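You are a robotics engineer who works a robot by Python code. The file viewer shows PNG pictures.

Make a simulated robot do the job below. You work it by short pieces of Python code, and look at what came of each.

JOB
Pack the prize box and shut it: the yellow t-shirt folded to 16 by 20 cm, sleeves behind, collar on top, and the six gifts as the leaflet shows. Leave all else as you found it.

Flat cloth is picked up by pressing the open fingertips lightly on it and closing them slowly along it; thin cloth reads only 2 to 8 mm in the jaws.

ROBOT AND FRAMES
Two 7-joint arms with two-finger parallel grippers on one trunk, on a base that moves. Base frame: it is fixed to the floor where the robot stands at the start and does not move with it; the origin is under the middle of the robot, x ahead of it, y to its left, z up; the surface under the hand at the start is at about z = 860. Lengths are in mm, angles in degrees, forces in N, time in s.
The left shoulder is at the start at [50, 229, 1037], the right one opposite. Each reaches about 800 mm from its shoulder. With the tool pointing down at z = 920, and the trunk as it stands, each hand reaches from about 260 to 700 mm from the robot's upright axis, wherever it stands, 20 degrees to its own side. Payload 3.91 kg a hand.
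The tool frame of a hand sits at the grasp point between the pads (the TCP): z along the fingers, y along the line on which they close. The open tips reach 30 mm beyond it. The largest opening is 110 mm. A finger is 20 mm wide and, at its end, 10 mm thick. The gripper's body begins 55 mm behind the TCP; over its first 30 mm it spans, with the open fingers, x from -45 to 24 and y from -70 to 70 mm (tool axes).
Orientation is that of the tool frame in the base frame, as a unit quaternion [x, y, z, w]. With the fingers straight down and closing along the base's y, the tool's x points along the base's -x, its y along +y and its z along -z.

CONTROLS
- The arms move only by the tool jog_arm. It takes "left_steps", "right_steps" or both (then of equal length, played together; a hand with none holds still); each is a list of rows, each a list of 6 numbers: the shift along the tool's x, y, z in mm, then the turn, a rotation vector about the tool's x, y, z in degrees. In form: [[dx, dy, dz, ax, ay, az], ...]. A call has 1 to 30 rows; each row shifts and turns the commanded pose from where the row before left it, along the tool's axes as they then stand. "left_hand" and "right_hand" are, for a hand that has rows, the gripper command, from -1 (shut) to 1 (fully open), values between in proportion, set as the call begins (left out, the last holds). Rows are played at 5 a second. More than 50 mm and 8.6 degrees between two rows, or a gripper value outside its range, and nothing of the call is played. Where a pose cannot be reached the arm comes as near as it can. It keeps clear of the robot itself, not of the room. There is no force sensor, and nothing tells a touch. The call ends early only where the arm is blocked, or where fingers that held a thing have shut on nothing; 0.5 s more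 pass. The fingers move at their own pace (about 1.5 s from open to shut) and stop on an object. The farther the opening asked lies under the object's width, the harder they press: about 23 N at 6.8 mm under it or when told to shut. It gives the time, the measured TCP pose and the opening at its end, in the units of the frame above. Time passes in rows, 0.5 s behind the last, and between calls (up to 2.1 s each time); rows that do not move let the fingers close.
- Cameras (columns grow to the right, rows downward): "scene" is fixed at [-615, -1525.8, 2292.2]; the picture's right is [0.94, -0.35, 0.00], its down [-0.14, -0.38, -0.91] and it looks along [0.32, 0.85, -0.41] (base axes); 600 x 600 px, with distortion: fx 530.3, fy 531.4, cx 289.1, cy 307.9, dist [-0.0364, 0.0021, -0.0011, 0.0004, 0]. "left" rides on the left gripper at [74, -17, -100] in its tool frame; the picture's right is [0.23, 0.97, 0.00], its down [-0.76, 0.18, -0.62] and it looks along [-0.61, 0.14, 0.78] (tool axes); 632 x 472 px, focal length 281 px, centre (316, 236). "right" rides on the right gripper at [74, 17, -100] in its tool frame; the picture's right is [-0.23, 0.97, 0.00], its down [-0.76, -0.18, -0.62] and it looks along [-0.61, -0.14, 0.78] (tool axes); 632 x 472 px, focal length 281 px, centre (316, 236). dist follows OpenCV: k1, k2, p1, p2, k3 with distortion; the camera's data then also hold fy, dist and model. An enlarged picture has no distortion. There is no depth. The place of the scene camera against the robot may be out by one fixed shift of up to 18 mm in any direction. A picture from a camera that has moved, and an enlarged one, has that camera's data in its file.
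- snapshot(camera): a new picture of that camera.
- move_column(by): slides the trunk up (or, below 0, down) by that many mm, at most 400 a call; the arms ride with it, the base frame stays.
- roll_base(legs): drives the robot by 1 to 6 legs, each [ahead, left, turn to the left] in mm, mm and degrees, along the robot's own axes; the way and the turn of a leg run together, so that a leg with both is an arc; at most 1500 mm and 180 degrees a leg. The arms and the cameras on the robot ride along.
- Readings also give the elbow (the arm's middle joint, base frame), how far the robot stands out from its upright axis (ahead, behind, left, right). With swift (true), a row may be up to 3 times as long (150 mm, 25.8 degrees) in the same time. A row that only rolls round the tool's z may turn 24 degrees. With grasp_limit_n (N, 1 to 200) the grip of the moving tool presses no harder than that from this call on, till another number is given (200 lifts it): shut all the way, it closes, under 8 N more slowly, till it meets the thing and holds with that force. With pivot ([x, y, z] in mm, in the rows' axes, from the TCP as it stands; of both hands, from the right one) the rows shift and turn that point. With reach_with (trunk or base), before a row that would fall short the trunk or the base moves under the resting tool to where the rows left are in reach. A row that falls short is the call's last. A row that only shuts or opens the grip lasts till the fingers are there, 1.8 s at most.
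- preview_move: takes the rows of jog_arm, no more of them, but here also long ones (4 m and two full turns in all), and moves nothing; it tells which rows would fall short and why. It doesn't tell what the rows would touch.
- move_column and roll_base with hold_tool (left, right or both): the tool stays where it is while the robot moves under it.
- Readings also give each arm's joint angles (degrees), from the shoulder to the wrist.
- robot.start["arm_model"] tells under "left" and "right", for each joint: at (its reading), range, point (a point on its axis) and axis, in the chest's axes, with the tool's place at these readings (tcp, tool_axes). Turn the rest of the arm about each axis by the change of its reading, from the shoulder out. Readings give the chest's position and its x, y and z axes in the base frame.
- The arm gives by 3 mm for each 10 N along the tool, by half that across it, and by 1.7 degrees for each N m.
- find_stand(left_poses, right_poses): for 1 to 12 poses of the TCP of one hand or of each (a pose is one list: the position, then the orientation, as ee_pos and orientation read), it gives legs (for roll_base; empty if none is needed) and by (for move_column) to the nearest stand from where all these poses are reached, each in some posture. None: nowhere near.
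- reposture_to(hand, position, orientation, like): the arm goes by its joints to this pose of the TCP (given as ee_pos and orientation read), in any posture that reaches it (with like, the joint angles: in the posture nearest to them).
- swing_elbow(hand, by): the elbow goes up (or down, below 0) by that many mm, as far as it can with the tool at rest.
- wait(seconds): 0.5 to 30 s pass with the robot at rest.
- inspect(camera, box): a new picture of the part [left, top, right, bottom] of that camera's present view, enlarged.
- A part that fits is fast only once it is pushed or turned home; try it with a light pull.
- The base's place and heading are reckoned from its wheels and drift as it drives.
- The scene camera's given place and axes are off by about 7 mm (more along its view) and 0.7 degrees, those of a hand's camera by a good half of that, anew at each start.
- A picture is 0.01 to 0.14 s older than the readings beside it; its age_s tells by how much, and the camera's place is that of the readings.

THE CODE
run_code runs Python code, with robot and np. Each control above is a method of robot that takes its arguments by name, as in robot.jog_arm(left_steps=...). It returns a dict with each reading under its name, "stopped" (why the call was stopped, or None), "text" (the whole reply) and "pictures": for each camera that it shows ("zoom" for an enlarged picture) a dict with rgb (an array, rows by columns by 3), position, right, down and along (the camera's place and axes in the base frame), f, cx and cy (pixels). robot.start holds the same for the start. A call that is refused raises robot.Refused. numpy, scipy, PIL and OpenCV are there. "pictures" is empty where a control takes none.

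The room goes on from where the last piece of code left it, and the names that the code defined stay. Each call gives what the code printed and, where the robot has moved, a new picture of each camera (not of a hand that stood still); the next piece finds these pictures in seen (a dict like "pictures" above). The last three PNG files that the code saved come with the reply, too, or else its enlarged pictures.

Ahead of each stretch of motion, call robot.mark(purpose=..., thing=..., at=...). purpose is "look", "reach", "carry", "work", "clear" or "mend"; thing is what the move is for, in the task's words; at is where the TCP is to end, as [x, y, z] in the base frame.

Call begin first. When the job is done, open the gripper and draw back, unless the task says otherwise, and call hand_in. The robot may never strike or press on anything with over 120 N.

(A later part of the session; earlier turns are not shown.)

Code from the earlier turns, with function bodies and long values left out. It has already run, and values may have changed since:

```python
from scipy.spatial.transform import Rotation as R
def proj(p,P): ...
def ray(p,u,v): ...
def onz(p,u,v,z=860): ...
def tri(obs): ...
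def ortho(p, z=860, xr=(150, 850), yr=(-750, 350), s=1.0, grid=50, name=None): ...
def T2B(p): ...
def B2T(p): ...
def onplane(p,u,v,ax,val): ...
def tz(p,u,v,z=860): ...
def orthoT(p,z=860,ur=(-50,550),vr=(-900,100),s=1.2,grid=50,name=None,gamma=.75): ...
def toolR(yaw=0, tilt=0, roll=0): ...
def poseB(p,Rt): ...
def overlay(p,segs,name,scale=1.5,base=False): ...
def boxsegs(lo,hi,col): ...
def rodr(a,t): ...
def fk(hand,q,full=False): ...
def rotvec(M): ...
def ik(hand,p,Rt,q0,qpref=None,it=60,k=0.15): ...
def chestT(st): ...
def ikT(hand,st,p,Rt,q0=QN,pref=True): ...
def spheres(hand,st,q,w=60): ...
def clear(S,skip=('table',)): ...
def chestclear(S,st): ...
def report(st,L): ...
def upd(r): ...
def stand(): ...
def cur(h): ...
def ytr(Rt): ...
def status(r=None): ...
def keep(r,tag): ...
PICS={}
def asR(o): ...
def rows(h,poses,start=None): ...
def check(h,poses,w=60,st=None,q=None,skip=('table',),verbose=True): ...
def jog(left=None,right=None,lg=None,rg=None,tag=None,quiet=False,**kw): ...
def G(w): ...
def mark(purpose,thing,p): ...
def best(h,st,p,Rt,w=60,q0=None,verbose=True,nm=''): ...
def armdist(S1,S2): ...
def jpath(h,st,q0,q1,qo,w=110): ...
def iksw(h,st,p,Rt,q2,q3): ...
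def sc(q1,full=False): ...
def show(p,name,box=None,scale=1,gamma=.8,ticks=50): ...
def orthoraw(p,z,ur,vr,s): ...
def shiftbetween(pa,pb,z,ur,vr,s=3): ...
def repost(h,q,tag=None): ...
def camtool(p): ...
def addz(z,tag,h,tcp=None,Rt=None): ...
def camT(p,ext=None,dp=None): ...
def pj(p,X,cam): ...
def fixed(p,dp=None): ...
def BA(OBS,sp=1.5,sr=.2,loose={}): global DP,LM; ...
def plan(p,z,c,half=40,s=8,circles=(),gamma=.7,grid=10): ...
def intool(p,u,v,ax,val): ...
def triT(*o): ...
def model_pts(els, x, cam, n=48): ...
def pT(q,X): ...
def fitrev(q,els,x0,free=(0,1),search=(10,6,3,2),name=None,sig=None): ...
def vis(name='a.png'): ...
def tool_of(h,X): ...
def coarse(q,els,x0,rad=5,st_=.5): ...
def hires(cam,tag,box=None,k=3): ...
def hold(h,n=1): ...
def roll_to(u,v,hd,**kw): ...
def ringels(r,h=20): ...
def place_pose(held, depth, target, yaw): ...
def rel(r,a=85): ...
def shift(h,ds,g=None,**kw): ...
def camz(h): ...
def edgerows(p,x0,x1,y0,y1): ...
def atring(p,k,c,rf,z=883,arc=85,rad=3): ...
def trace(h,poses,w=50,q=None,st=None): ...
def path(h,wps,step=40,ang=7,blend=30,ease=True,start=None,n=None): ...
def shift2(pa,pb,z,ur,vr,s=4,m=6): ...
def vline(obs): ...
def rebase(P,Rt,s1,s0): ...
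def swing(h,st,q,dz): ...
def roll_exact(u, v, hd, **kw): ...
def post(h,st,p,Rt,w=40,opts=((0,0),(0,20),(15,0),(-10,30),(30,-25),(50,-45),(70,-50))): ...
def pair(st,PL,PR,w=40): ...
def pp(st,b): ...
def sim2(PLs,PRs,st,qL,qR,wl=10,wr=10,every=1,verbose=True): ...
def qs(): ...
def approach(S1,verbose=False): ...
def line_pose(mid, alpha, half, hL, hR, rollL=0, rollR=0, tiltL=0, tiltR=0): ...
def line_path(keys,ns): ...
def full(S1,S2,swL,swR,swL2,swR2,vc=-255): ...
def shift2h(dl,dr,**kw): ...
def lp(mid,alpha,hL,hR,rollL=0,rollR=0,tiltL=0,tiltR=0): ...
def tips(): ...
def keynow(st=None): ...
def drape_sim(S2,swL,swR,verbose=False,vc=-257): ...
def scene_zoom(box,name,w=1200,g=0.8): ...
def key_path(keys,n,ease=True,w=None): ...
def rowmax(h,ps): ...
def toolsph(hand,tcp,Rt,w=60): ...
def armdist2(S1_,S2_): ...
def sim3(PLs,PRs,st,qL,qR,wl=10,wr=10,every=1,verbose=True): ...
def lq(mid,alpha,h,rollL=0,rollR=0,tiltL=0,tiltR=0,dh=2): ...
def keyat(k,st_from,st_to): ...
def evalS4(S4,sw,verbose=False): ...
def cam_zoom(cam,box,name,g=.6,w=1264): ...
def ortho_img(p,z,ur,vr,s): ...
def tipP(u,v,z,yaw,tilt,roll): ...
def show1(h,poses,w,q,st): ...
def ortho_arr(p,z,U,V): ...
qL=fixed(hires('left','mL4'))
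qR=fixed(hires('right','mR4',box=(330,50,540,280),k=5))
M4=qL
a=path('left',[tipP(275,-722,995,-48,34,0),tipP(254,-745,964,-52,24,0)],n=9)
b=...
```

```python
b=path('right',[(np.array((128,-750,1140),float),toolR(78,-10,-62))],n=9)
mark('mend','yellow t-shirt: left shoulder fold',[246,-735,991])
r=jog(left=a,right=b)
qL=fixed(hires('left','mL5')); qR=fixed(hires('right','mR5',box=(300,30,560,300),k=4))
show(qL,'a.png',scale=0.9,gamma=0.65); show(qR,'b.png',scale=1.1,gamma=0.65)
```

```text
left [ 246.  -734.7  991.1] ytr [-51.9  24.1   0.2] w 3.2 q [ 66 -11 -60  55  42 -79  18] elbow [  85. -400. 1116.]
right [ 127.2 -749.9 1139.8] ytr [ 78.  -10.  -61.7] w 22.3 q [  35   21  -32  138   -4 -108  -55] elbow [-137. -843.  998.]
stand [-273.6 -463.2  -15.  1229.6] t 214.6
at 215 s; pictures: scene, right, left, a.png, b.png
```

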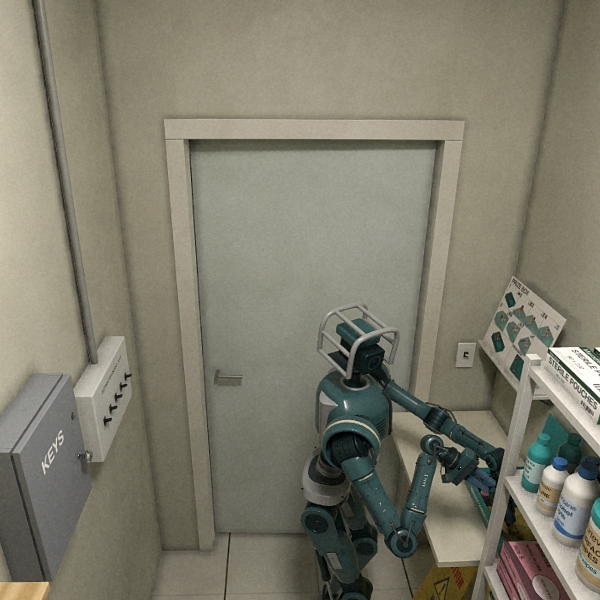

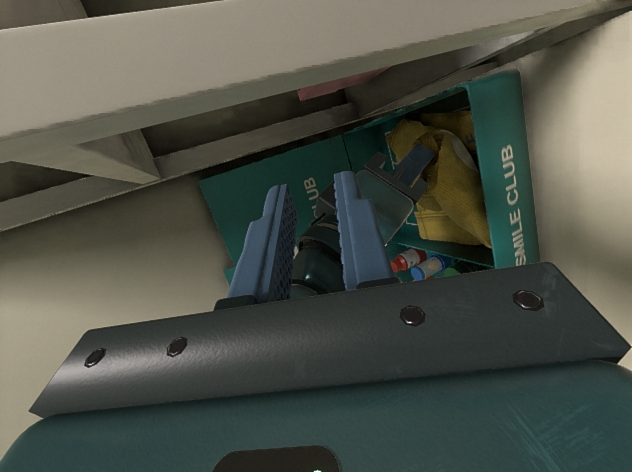

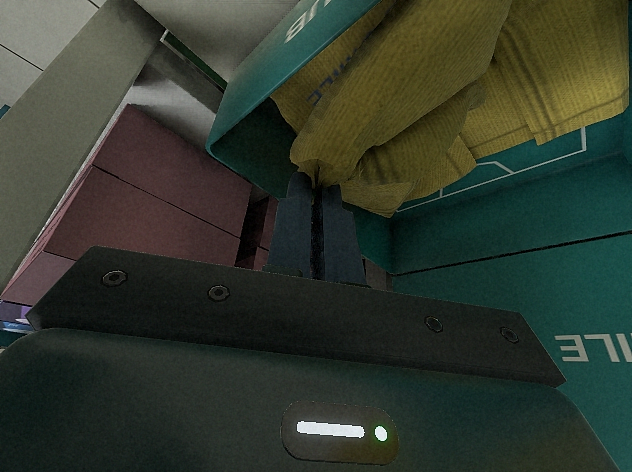

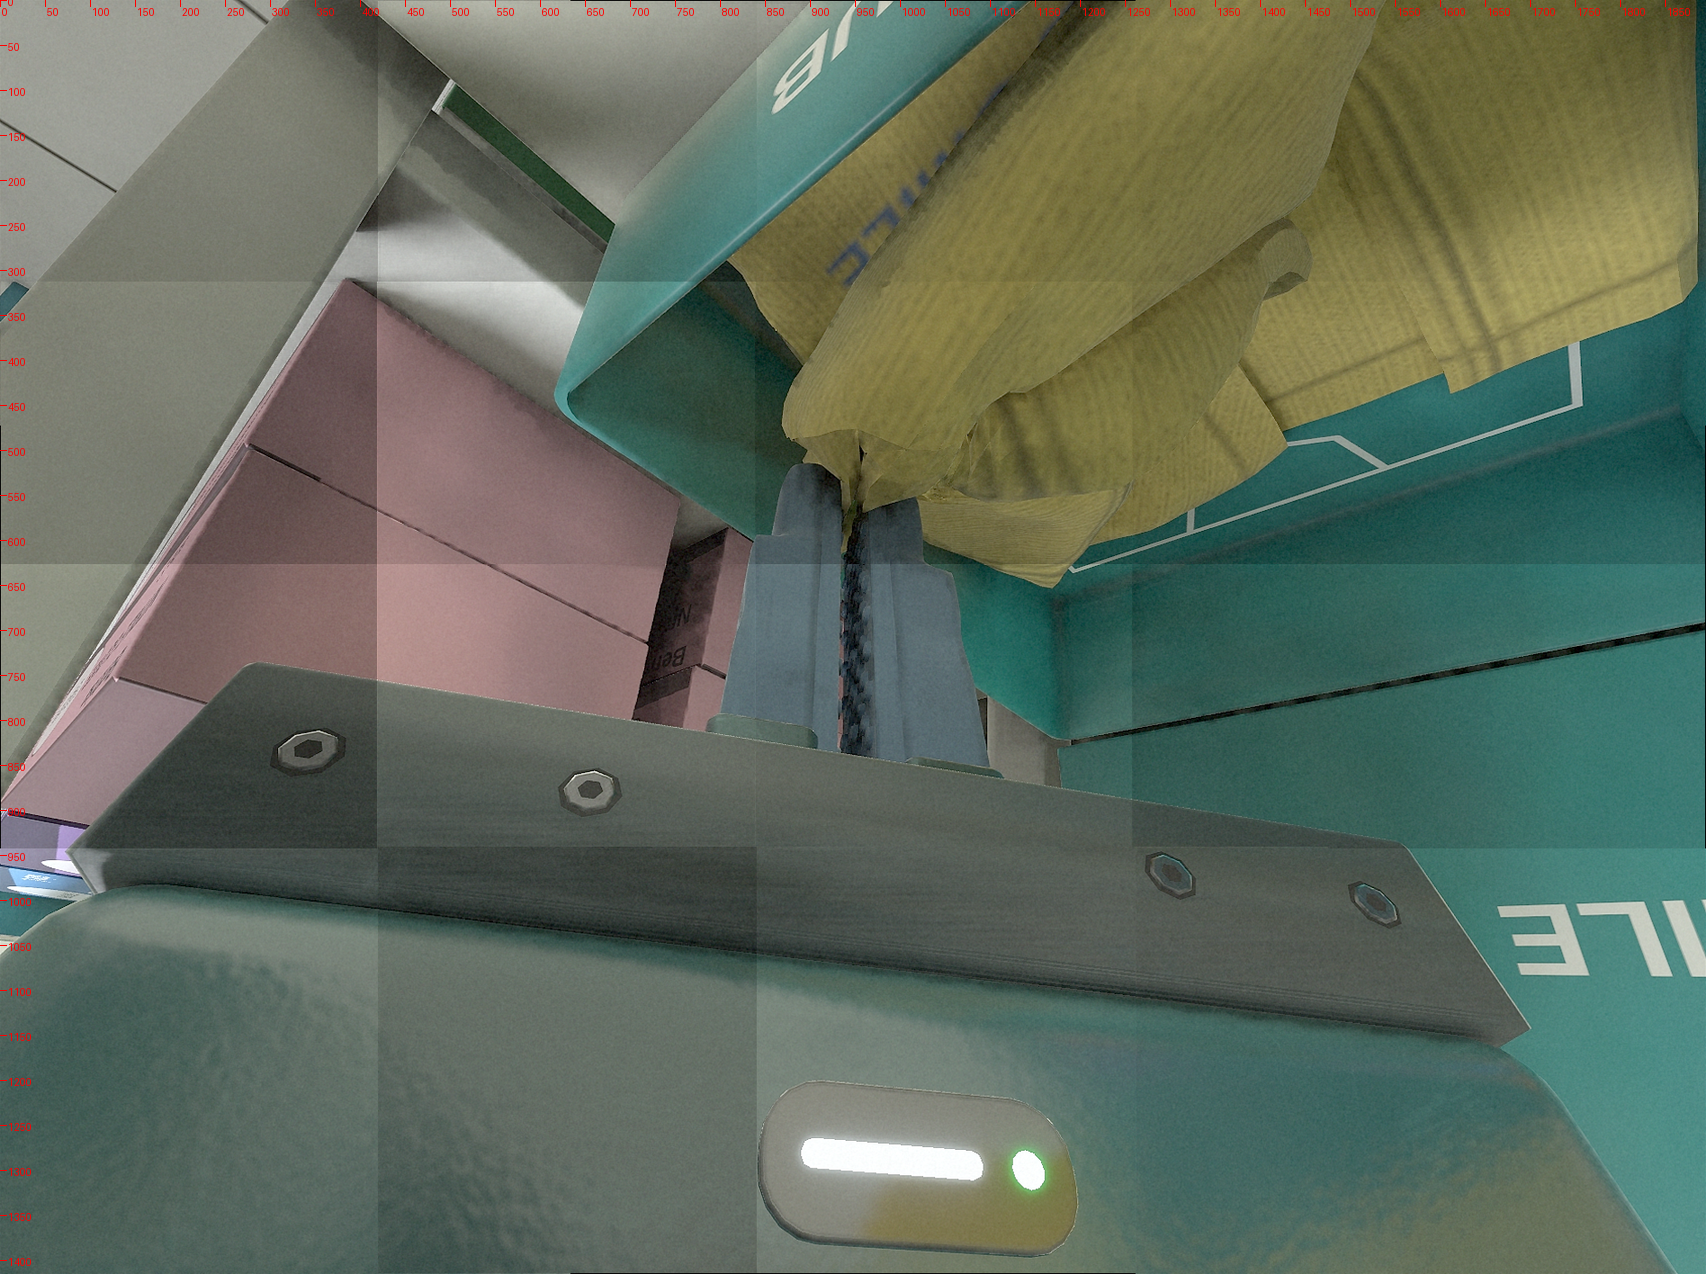

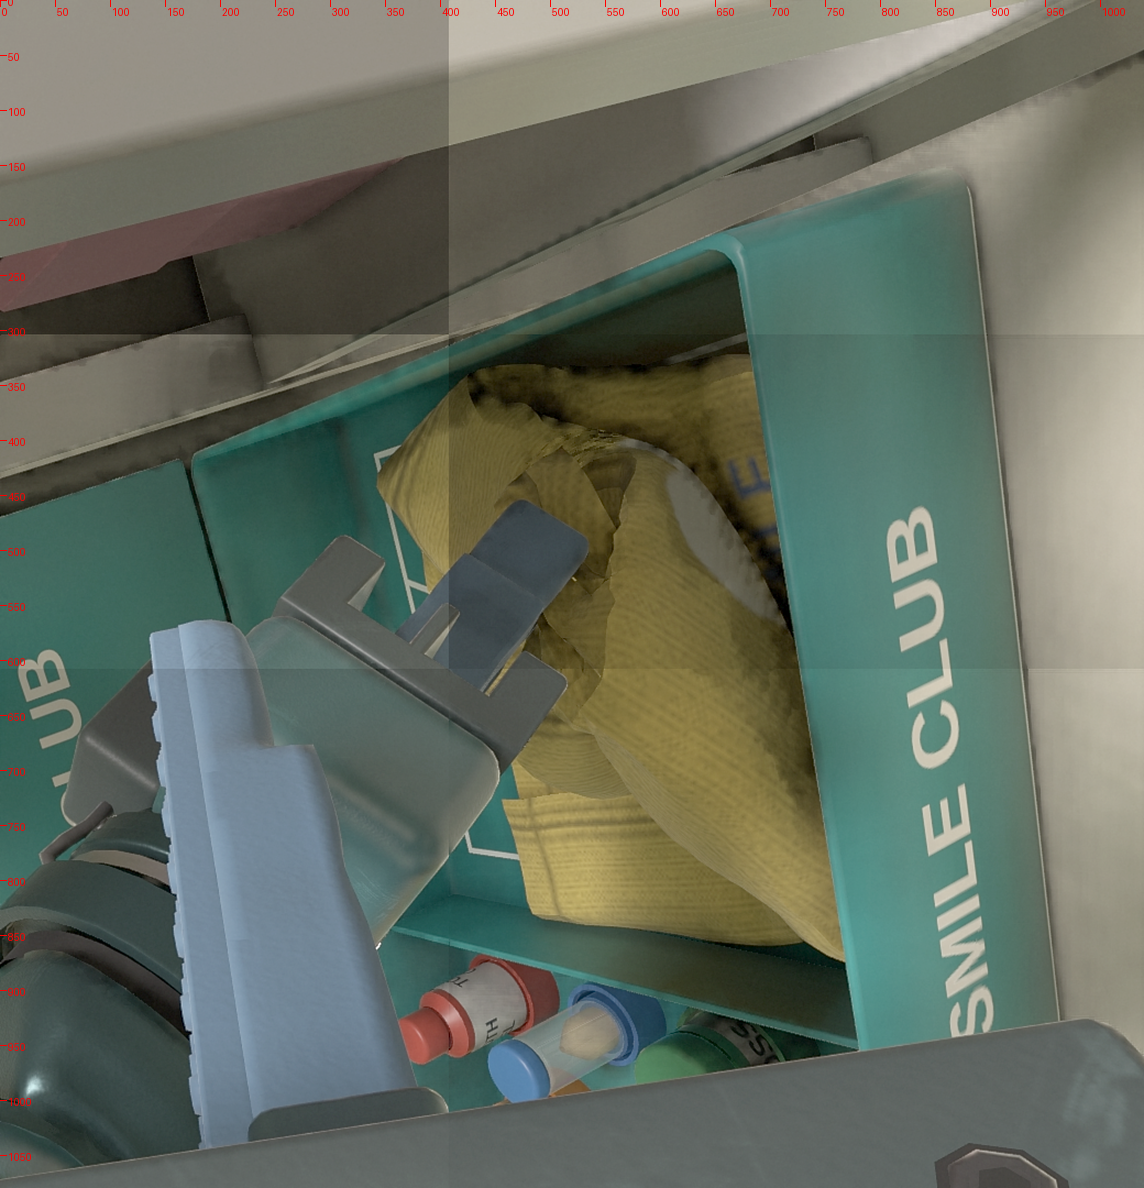

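```python
M5=qL;N5=qR
print(B2T(M5['position']).round(),B2T(N5['position']).round())
show(M5,'a.png',box=(950,80,1650,680),scale=2.2,gamma=0.6,ticks=50)
show(N5,'b.png',box=(320,280,780,900),scale=2.2,gamma=0.6,ticks=20)
orthoT(M5,875,(220,470),(-810,-560),3.8,20,'c.png',gamma=0.6)
```

```text
[ 166. -660. 1053.] [  16. -782. 1175.]
at 215 s; pictures: a.png, b.png, c.png
```

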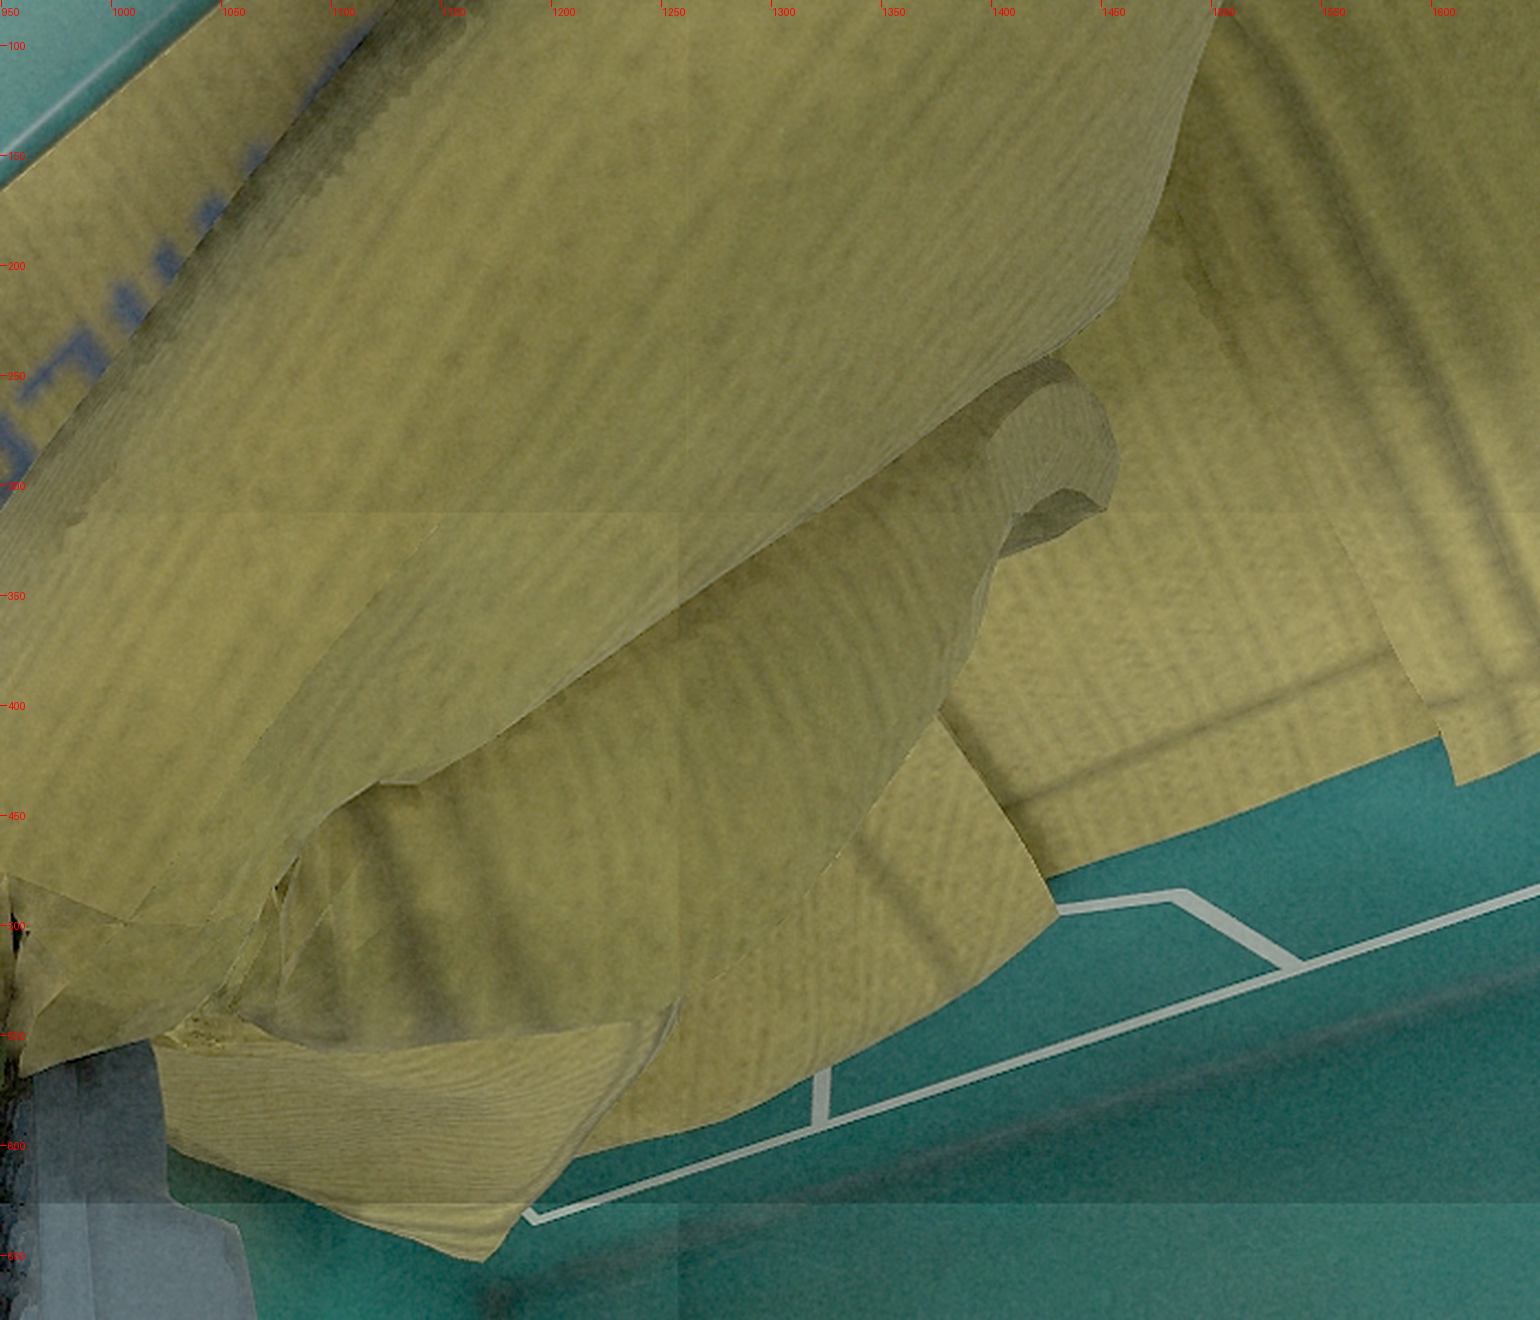

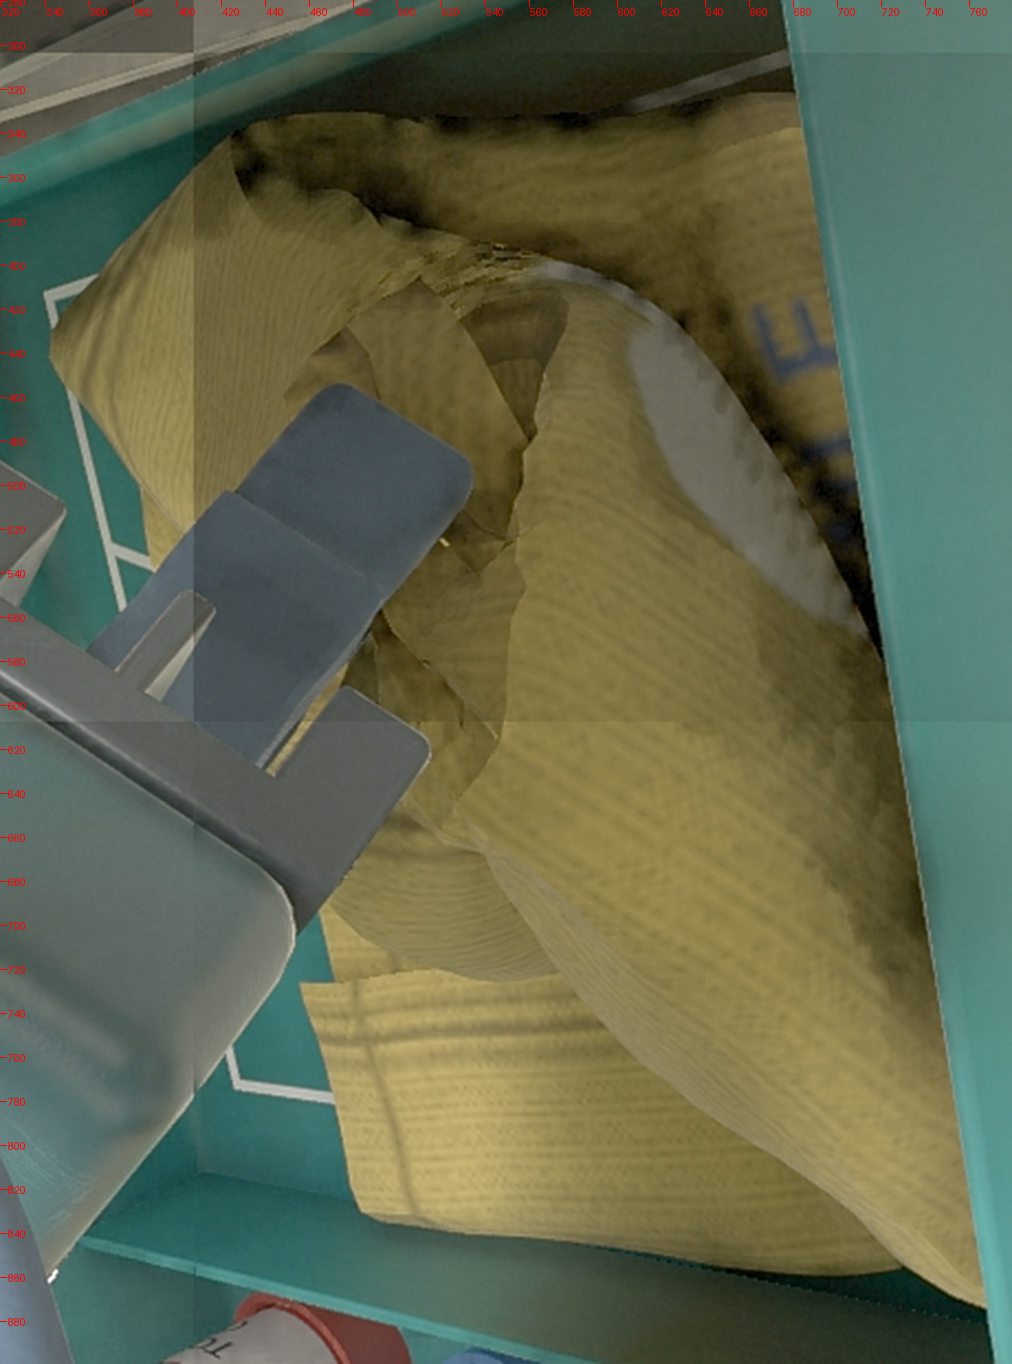

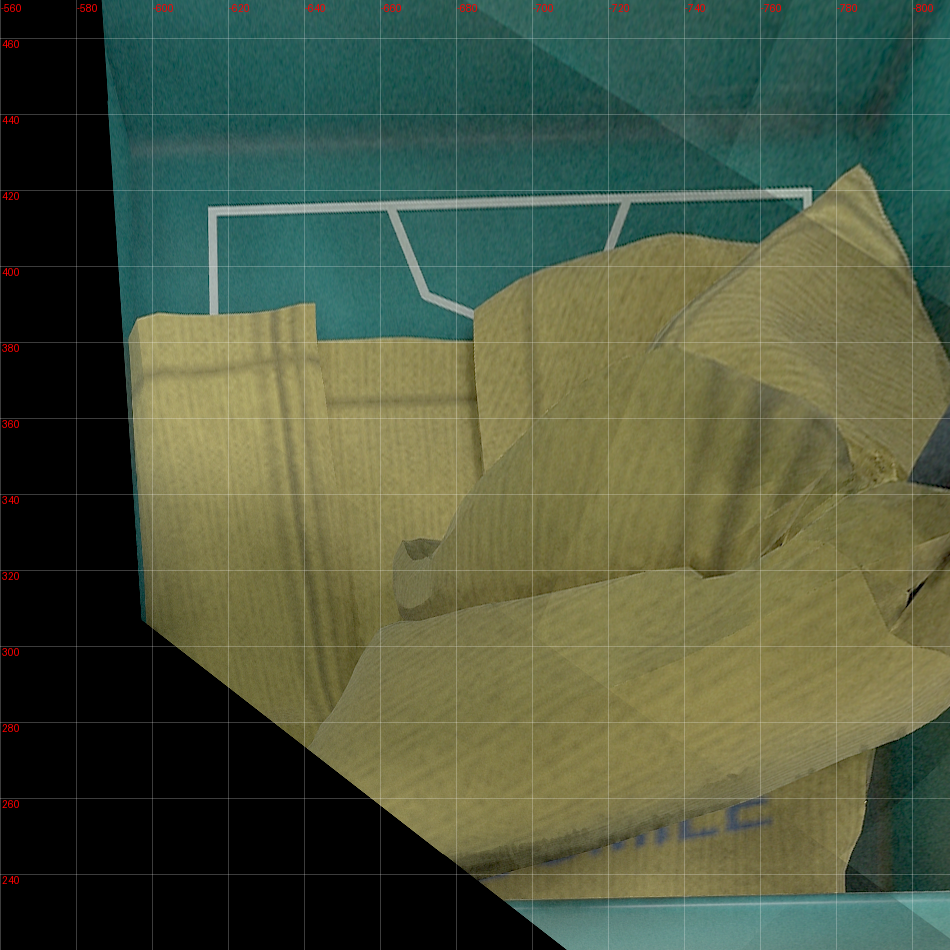

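```python
scene_zoom((270,440,520,600),'a.png')
```

```text
at 215 s; pictures: a.png
```

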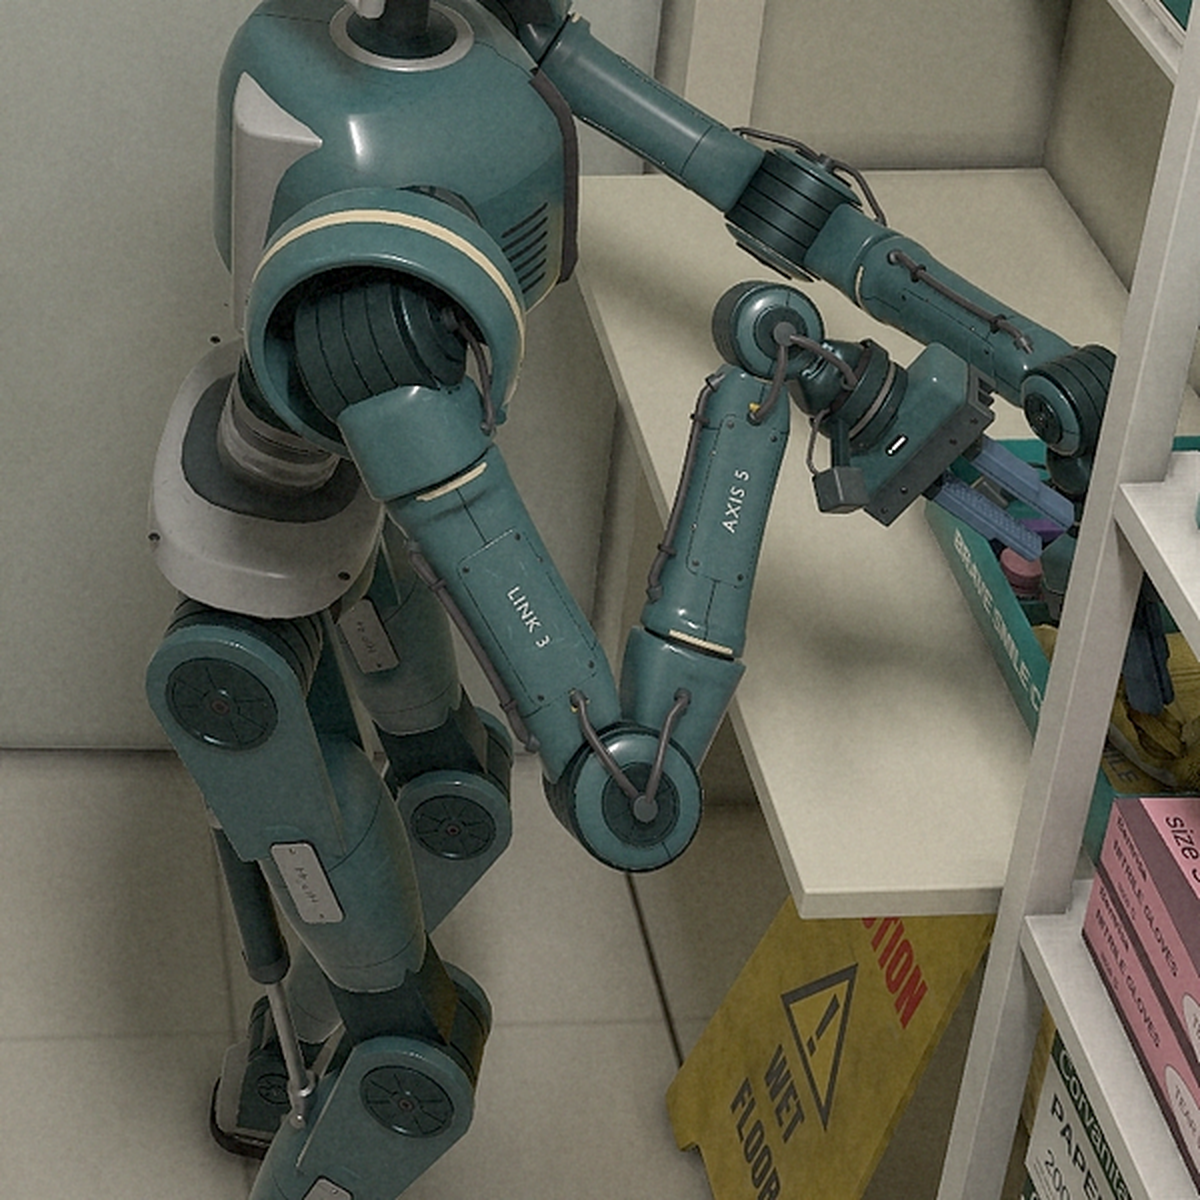

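```python
z=robot.inspect(camera='scene',box=[270,440,520,600])['pictures']['zoom']; sc=z['rgb'].shape[1]/1200
print('sign corner',onplane(z,672*sc,1100*sc,2,0).round(),onplane(z,672*sc,1100*sc,2,60).round(),'heel',onplane(z,215*sc,1130*sc,2,0).round())
def arc_stands(s0,u,v,hd,n=12):
    th=np.radians(hd-s0[2]); d=R.from_euler('z',-s0[2]-np.degrees(th)/2,degrees=True).apply([u-s0[0],v-s0[1],0])/np.sinc(th/2/np.pi)
    out=[]
    for t in np.linspace(0,1,n+1)[1:]:
        c=R.from_euler('z',s0[2]+np.degrees(th)*t/2,degrees=True).apply(d*t)*np.sinc(th*t/2/np.pi)
        out.append(np.array([s0[0]+c[0],s0[1]+c[1],s0[2]+np.degrees(th)*t,s0[3]]))
    return out
for tgt in ((-315,-560,-36),(-320,-540,-42),(-330,-560,-40)):
    qL_,qR_=qs(); worst=[]
    for s in arc_stands(stand(),*tgt):
        qL_,e=ikT('left',s,*cur('left'),qL_,False); SL=spheres('left',s,qL_,5); SR=spheres('right',s,qR_,22)
        worst.append((clear(SR)[0],armdist2(SL,SR)[0],round(e)))
    print(tgt,worst,qL_.round())
    for P in (tipP(408,-715,868,-20,18,0),tipP(385,-600,872,-10,20,0),tipP(392,-768,885,0,22,-12),tipP(256,-750,905,-70,15,0),tipP(392,-603,893,-5,24,-15)):
        show1('left',[P],30,qL_,s)
```

```text
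sign corner [ 118. -352.    0.] [ 101. -396.   60.] heel [-337. -368.    0.]
(-315, -560, -36) [(19, 61, 0), (7, 79, 0), (18, 97, 0), (31, 117, 0), (45, 137, 0), (62, 157, 0), (77, 178, 0), (93, 199, 0), (109, 220, 0), (125, 241, 0), (142, 263, 0), (160, 284, 0)] [ 51.  35. -47.  96.  48. -88.  26.]
  l [ 408 -715  868] [-20  18   0] [ 60  21 -46  42  40 -73  29] [ 130 -482 1096] (14, 'lid1', 15) 189 0
  l [ 385 -600  872] [-10  20   0] [ 44  41 -41  75  40 -80  44] [ 120 -355 1067] (-11, 'gifts', 20) 238 0
  l [ 392 -768  885] [  0  22 -12] [ 57  17 -41  49  31 -71  57] [ 117 -495 1080] (-8, 'boxR', 16) 174 0
  l [ 256 -750  905] [-70  15   0] [ 53  31 -52  81  56 -85   2] [ 130 -418 1077] (13, 'boxF', 17) 212 0
  l [ 392 -603  893] [ -5  24 -15] [ 37  45 -32  81  46 -70  50] [ 107 -321 1060] (-11, 'gifts', 20) 251 0
(-320, -540, -42) [(18, 64, 0), (12, 85, 0), (28, 106, 0), (45, 129, 0), (64, 152, 0), (84, 176, 0), (104, 199, 0), (124, 223, 0), (145, 247, 0), (166, 271, 0), (188, 296, 0), (211, 319, 0)] [ 49.  41. -44.  98.  49. -87.  29.]
  l [ 408 -715  868] [-20  18   0] [ 58  27 -44  47  40 -74  31] [ 140 -471 1091] (14, 'lid1', 15) 206 0
  l [ 385 -600  872] [-10  20   0] [ 40  47 -38  78  42 -80  47] [ 132 -346 1072] (-11, 'gifts', 20) 256 0
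  l [ 392 -768  885] [  0  22 -12] [ 55  23 -39  53  32 -72  59] [ 127 -487 1076] (-8, 'boxR', 16) 190 0
  l [ 256 -750  905] [-70  15   0] [ 51  37 -49  83  56 -85   5] [ 141 -414 1078] (13, 'boxF', 17) 228 0
  l [ 392 -603  893] [ -5  24 -15] [ 32  52 -29  84  48 -69  54] [ 120 -309 1070] (-11, 'gifts', 20) 271 0
(-330, -560, -40) [(17, 65, 0), (11, 85, 0), (27, 107, 0), (43, 130, 0), (63, 154, 0), (82, 178, 0), (101, 202, 0), (120, 226, 0), (141, 251, 0), (162, 276, 0), (183, 300, 0), (206, 325, 0)] [ 49.  41. -44.  97.  50. -87.  26.]
  l [ 408 -715  868] [-20  18   0] [ 59  26 -44  44  41 -73  28] [ 127 -484 1095] (14, 'lid1', 15) 204 0
  l [ 385 -600  872] [-10  20   0] [ 42  46 -38  75  43 -79  44] [ 117 -357 1073] (-11, 'gifts', 20) 254 0
  l [ 392 -768  885] [  0  22 -12] [ 56  22 -39  51  33 -71  56] [ 115 -496 1079] (-8, 'boxR', 16) 189 0
  l [ 256 -750  905] [-70  15   0] [ 51  37 -49  82  57 -84   2] [ 127 -419 1079] (13, 'boxF', 17) 228 0
  l [ 392 -603  893] [ -5  24 -15] [ 34  50 -29  81  49 -68  50] [ 105 -322 1070] (-11, 'gifts', 20) 268 0
at 215 s; pictures: 1666_zoom.png
```

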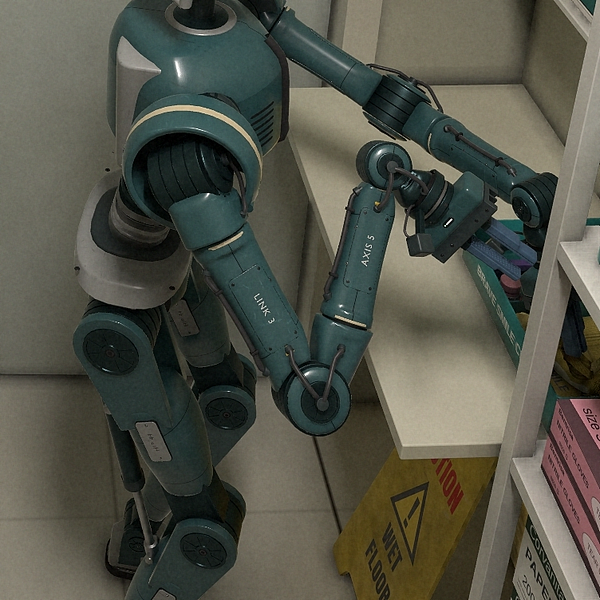

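```python
a=path('left',[tipP(250,-750,912,-70,16,0)],n=5)
b=path('right',[(np.array((100,-745,1140),float),toolR(76,-8,-64))],n=5)
sim3(a,b,stand(),*qs(),24,22,every=2)
mark('mend','yellow t-shirt: left shoulder fold',[247,-742,941])
r=jog(left=a,right=b)
c=tipP(250,-750,912,-70,16,0)
a=[c]*2+path('left',[tipP(252,-748,965,-66,17,0),tipP(300,-705,1010,-40,18,0)],start=c,step=35)
show1('left',a[::2],24,qs()[0],stand())
r=jog(left=a,lg=G(26))
qL=fixed(hires('left','mL6')); show(qL,'a.png',scale=0.9,gamma=0.65)
```

```text
0 L [ 246 -736  982] [ 66 -12 -60  52  44 -78  14] [  82 -404 1118] (30, 'boxF', 16) 0 |R [ 122 -749 1140] [  34   21  -32  139   -5 -108  -55] [-140 -843  997] (42, 'post', 16) 87 0 ad 40 9 16
2 L [ 247 -740  954] [ 68 -16 -60  40  49 -76  -2] [  73 -425 1128] (17, 'boxF', 16) 0 |R [ 107 -746 1140] [  32   22  -33  142   -6 -109  -54] [-148 -845  993] (45, 'post', 16) 72 0 ad 53 9 16
4 L [ 247 -742  941] [ 69 -20 -60  30  51 -74 -11] [  64 -442 1137] (13, 'boxF', 17) 0 |R [ 100 -745 1140] [  32   23  -33  144   -7 -109  -53] [-152 -845  991] (49, 'post', 16) 64 0 ad 63 9 16
left [ 247.3 -742.9  941. ] ytr [-70.2  15.7  -0.1] w 3.2 q [ 70 -20 -59  28  51 -74 -12] elbow [  62. -445. 1140.]
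right [ 100.  -744.5 1139.6] ytr [ 75.6  -7.6 -64.4] w 22.3 q [  31   23  -33  144   -8 -109  -53] elbow [-153. -846.  990.]
stand [-273.6 -463.1  -15.  1229.6] t 216.5
  l [ 250 -750  912] [-70  16   0] [ 69 -20 -59  30  51 -74 -11] [  64 -442 1137] (13, 'boxF', 17) 105 0
  l [ 251 -749  928] [-69  16   0] [ 70 -19 -59  34  51 -76  -8] [  69 -437 1139] (17, 'boxF', 16) 109 0
  l [ 260 -741  971] [-62  17   0] [ 72 -16 -58  41  50 -82   1] [  81 -424 1148] (47, 'boxF', 16) 118 0
  l [ 283 -721  994] [-49  18   0] [ 73 -13 -57  44  47 -84  13] [  91 -413 1155] (73, 'post', 13) 124 0
  l [ 297 -708 1007] [-42  18   0] [ 75 -12 -56  44  46 -86  20] [  95 -408 1162] (88, 'post', 13) 128 0
left [ 292.9 -698.1 1038.2] ytr [-40.1  18.1   0. ] w 26.2 q [ 74 -12 -55  45  44 -87  21] elbow [  96. -408. 1160.]
right [ 100.1 -744.7 1139.6] ytr [ 75.5  -7.7 -64.4] w 22.3 q [  31   23  -33  144   -8 -109  -53] elbow [-153. -846.  990.]
stand [-273.6 -463.2  -15.  1229.6] t 218.9
at 219 s; pictures: scene, right, left, a.png
```

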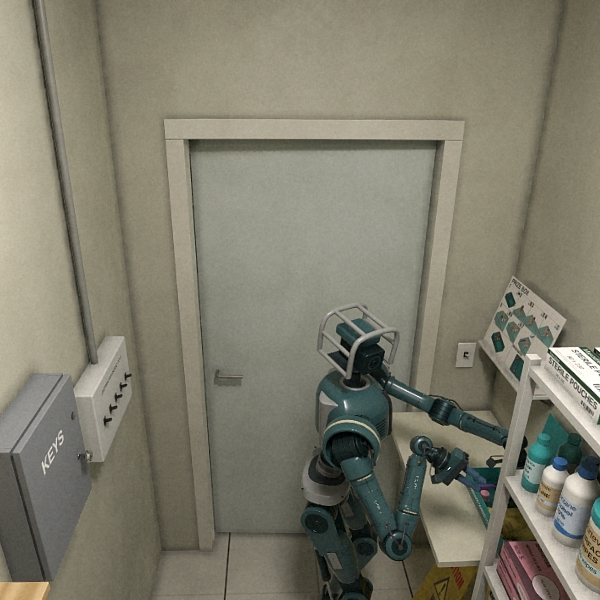

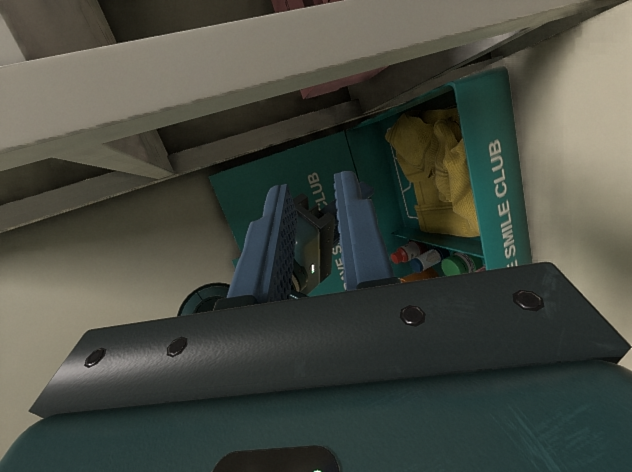

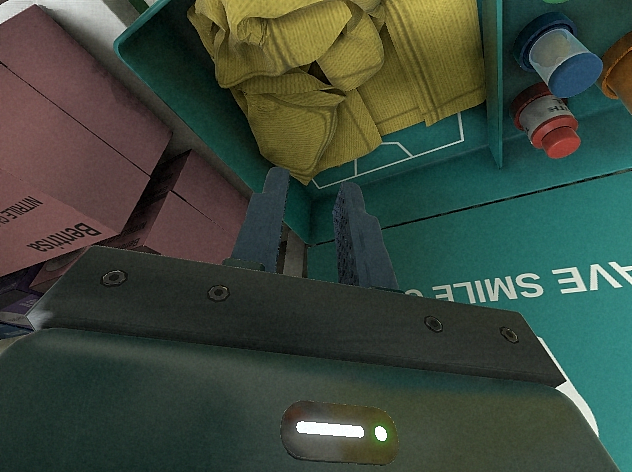

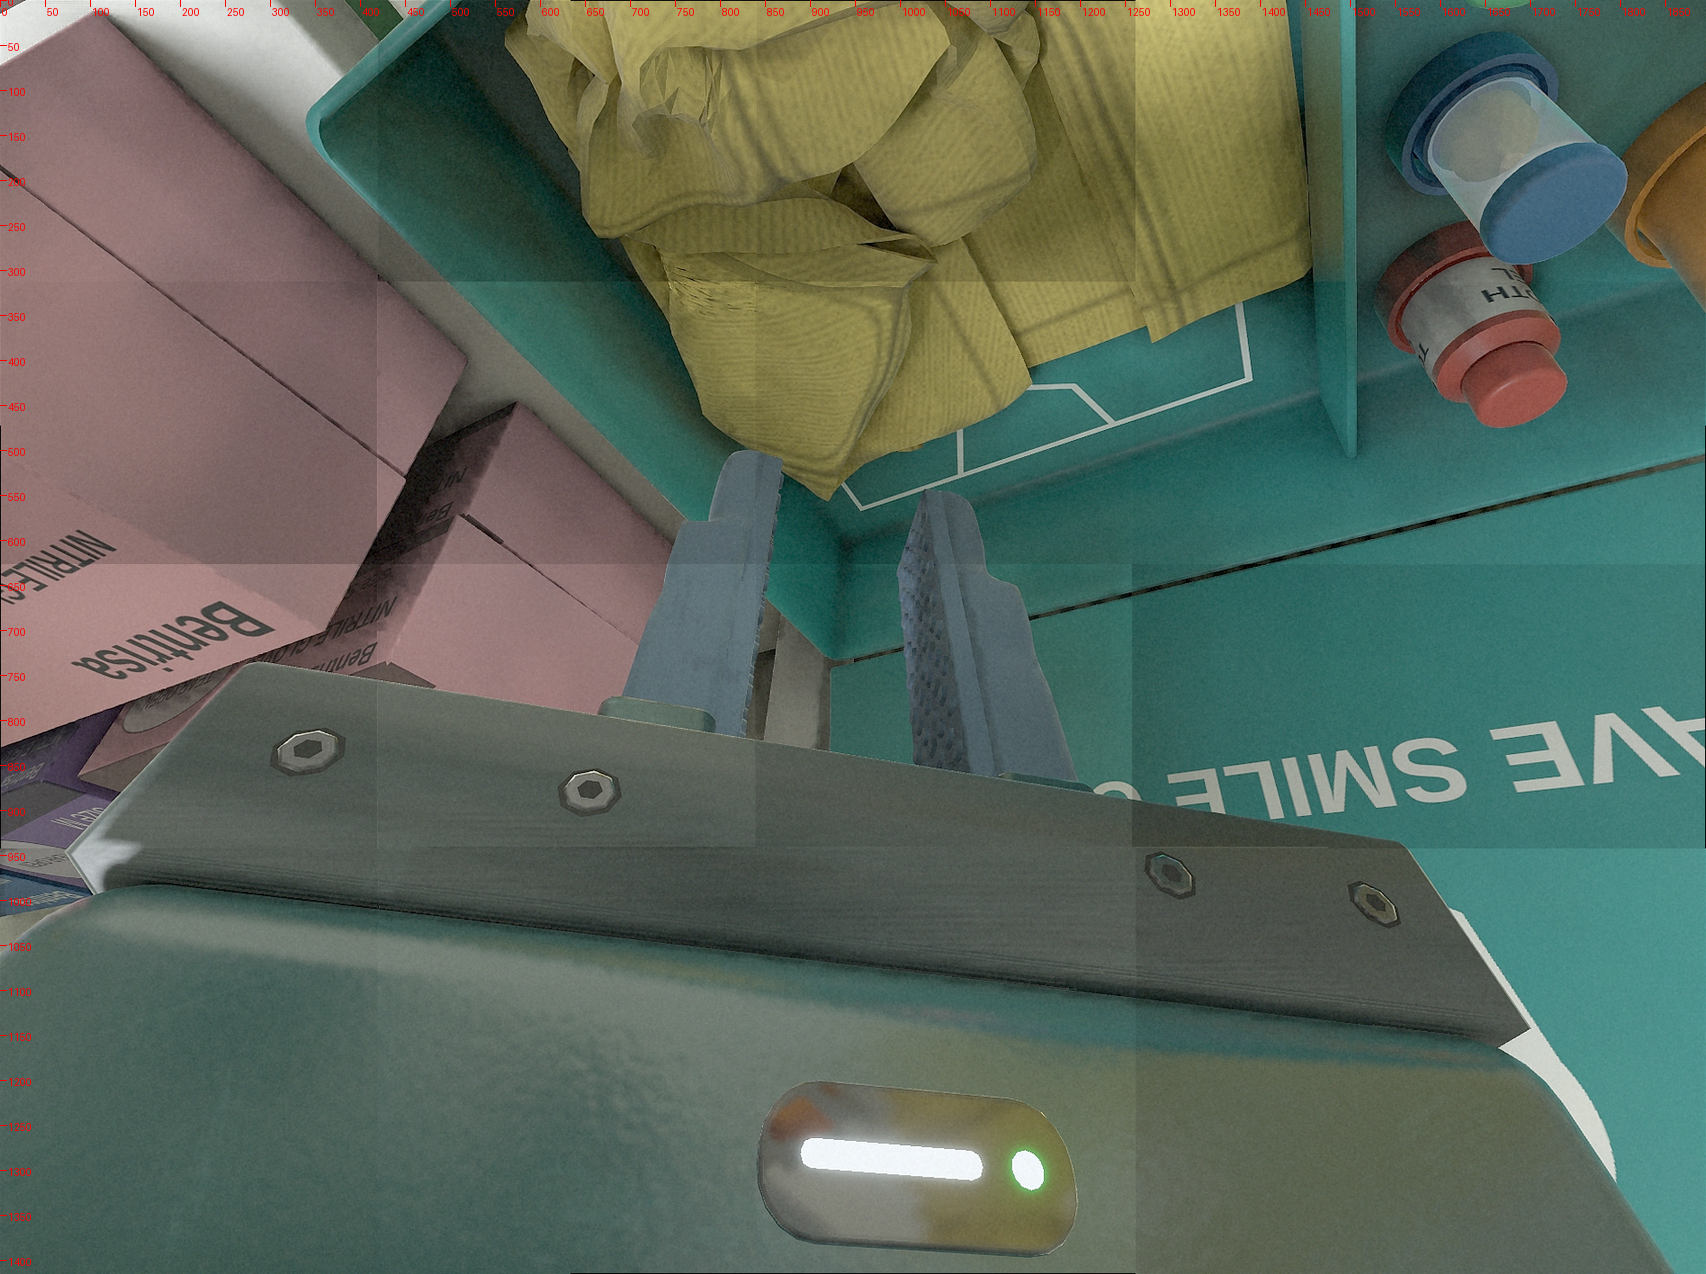

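```python
M6=qL
tgt=(-320,-550,-40)
qL_,qR_=qs(); worst=[]
for s in arc_stands(stand(),*tgt):
    qL_,e=ikT('left',s,*cur('left'),qL_,False); SL=spheres('left',s,qL_,26); SR=spheres('right',s,qR_,22)
    worst.append((clear(SR)[0],clear(SL)[0],armdist2(SL,SR)[0],round(e)))
print(worst,qL_.round())
assert min(w[0] for w in worst)>20
mark('mend','yellow t-shirt',cur('left')[0])
r=roll_exact(*tgt,hold_tool='left')
M7=fixed(hires('left','mL7'))
orthoT(M6,875,(220,470),(-810,-560),3.8,20,'a.png',gamma=0.6)
orthoT(M7,875,(220,470),(-810,-560),3.8,20,'b.png',gamma=0.6)
show(M7,'c.png',box=(500,0,1500,620),scale=1.8,gamma=0.65)
```

```text
[(37, 92, 125, 0), (38, 92, 147, 0), (51, 92, 170, 0), (67, 92, 193, 0), (83, 92, 214, 0), (102, 92, 235, 0), (121, 92, 256, 0), (139, 92, 278, 0), (158, 92, 301, 0), (177, 92, 323, 0), (198, 92, 345, 0), (218, 92, 368, 0)] [ 56.  39. -39.  90.  52. -99.  30.]
left [ 294.1 -693.2 1037.7] ytr [-39.5  18.3   0.3] w 26.2 q [ 56  40 -41  90  52 -98  31] elbow [ 149. -395. 1106.]
right [ -96.5 -961.6 1139.9] ytr [ 51.   -7.6 -64.4] w 22.3 q [  31   23  -33  144   -8 -109  -53] elbow [-368. -948.  990.]
stand [-319.3 -549.9  -39.6 1229.4] t 223.1
at 223 s; pictures: scene, right, left, a.png, b.png, c.png
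```

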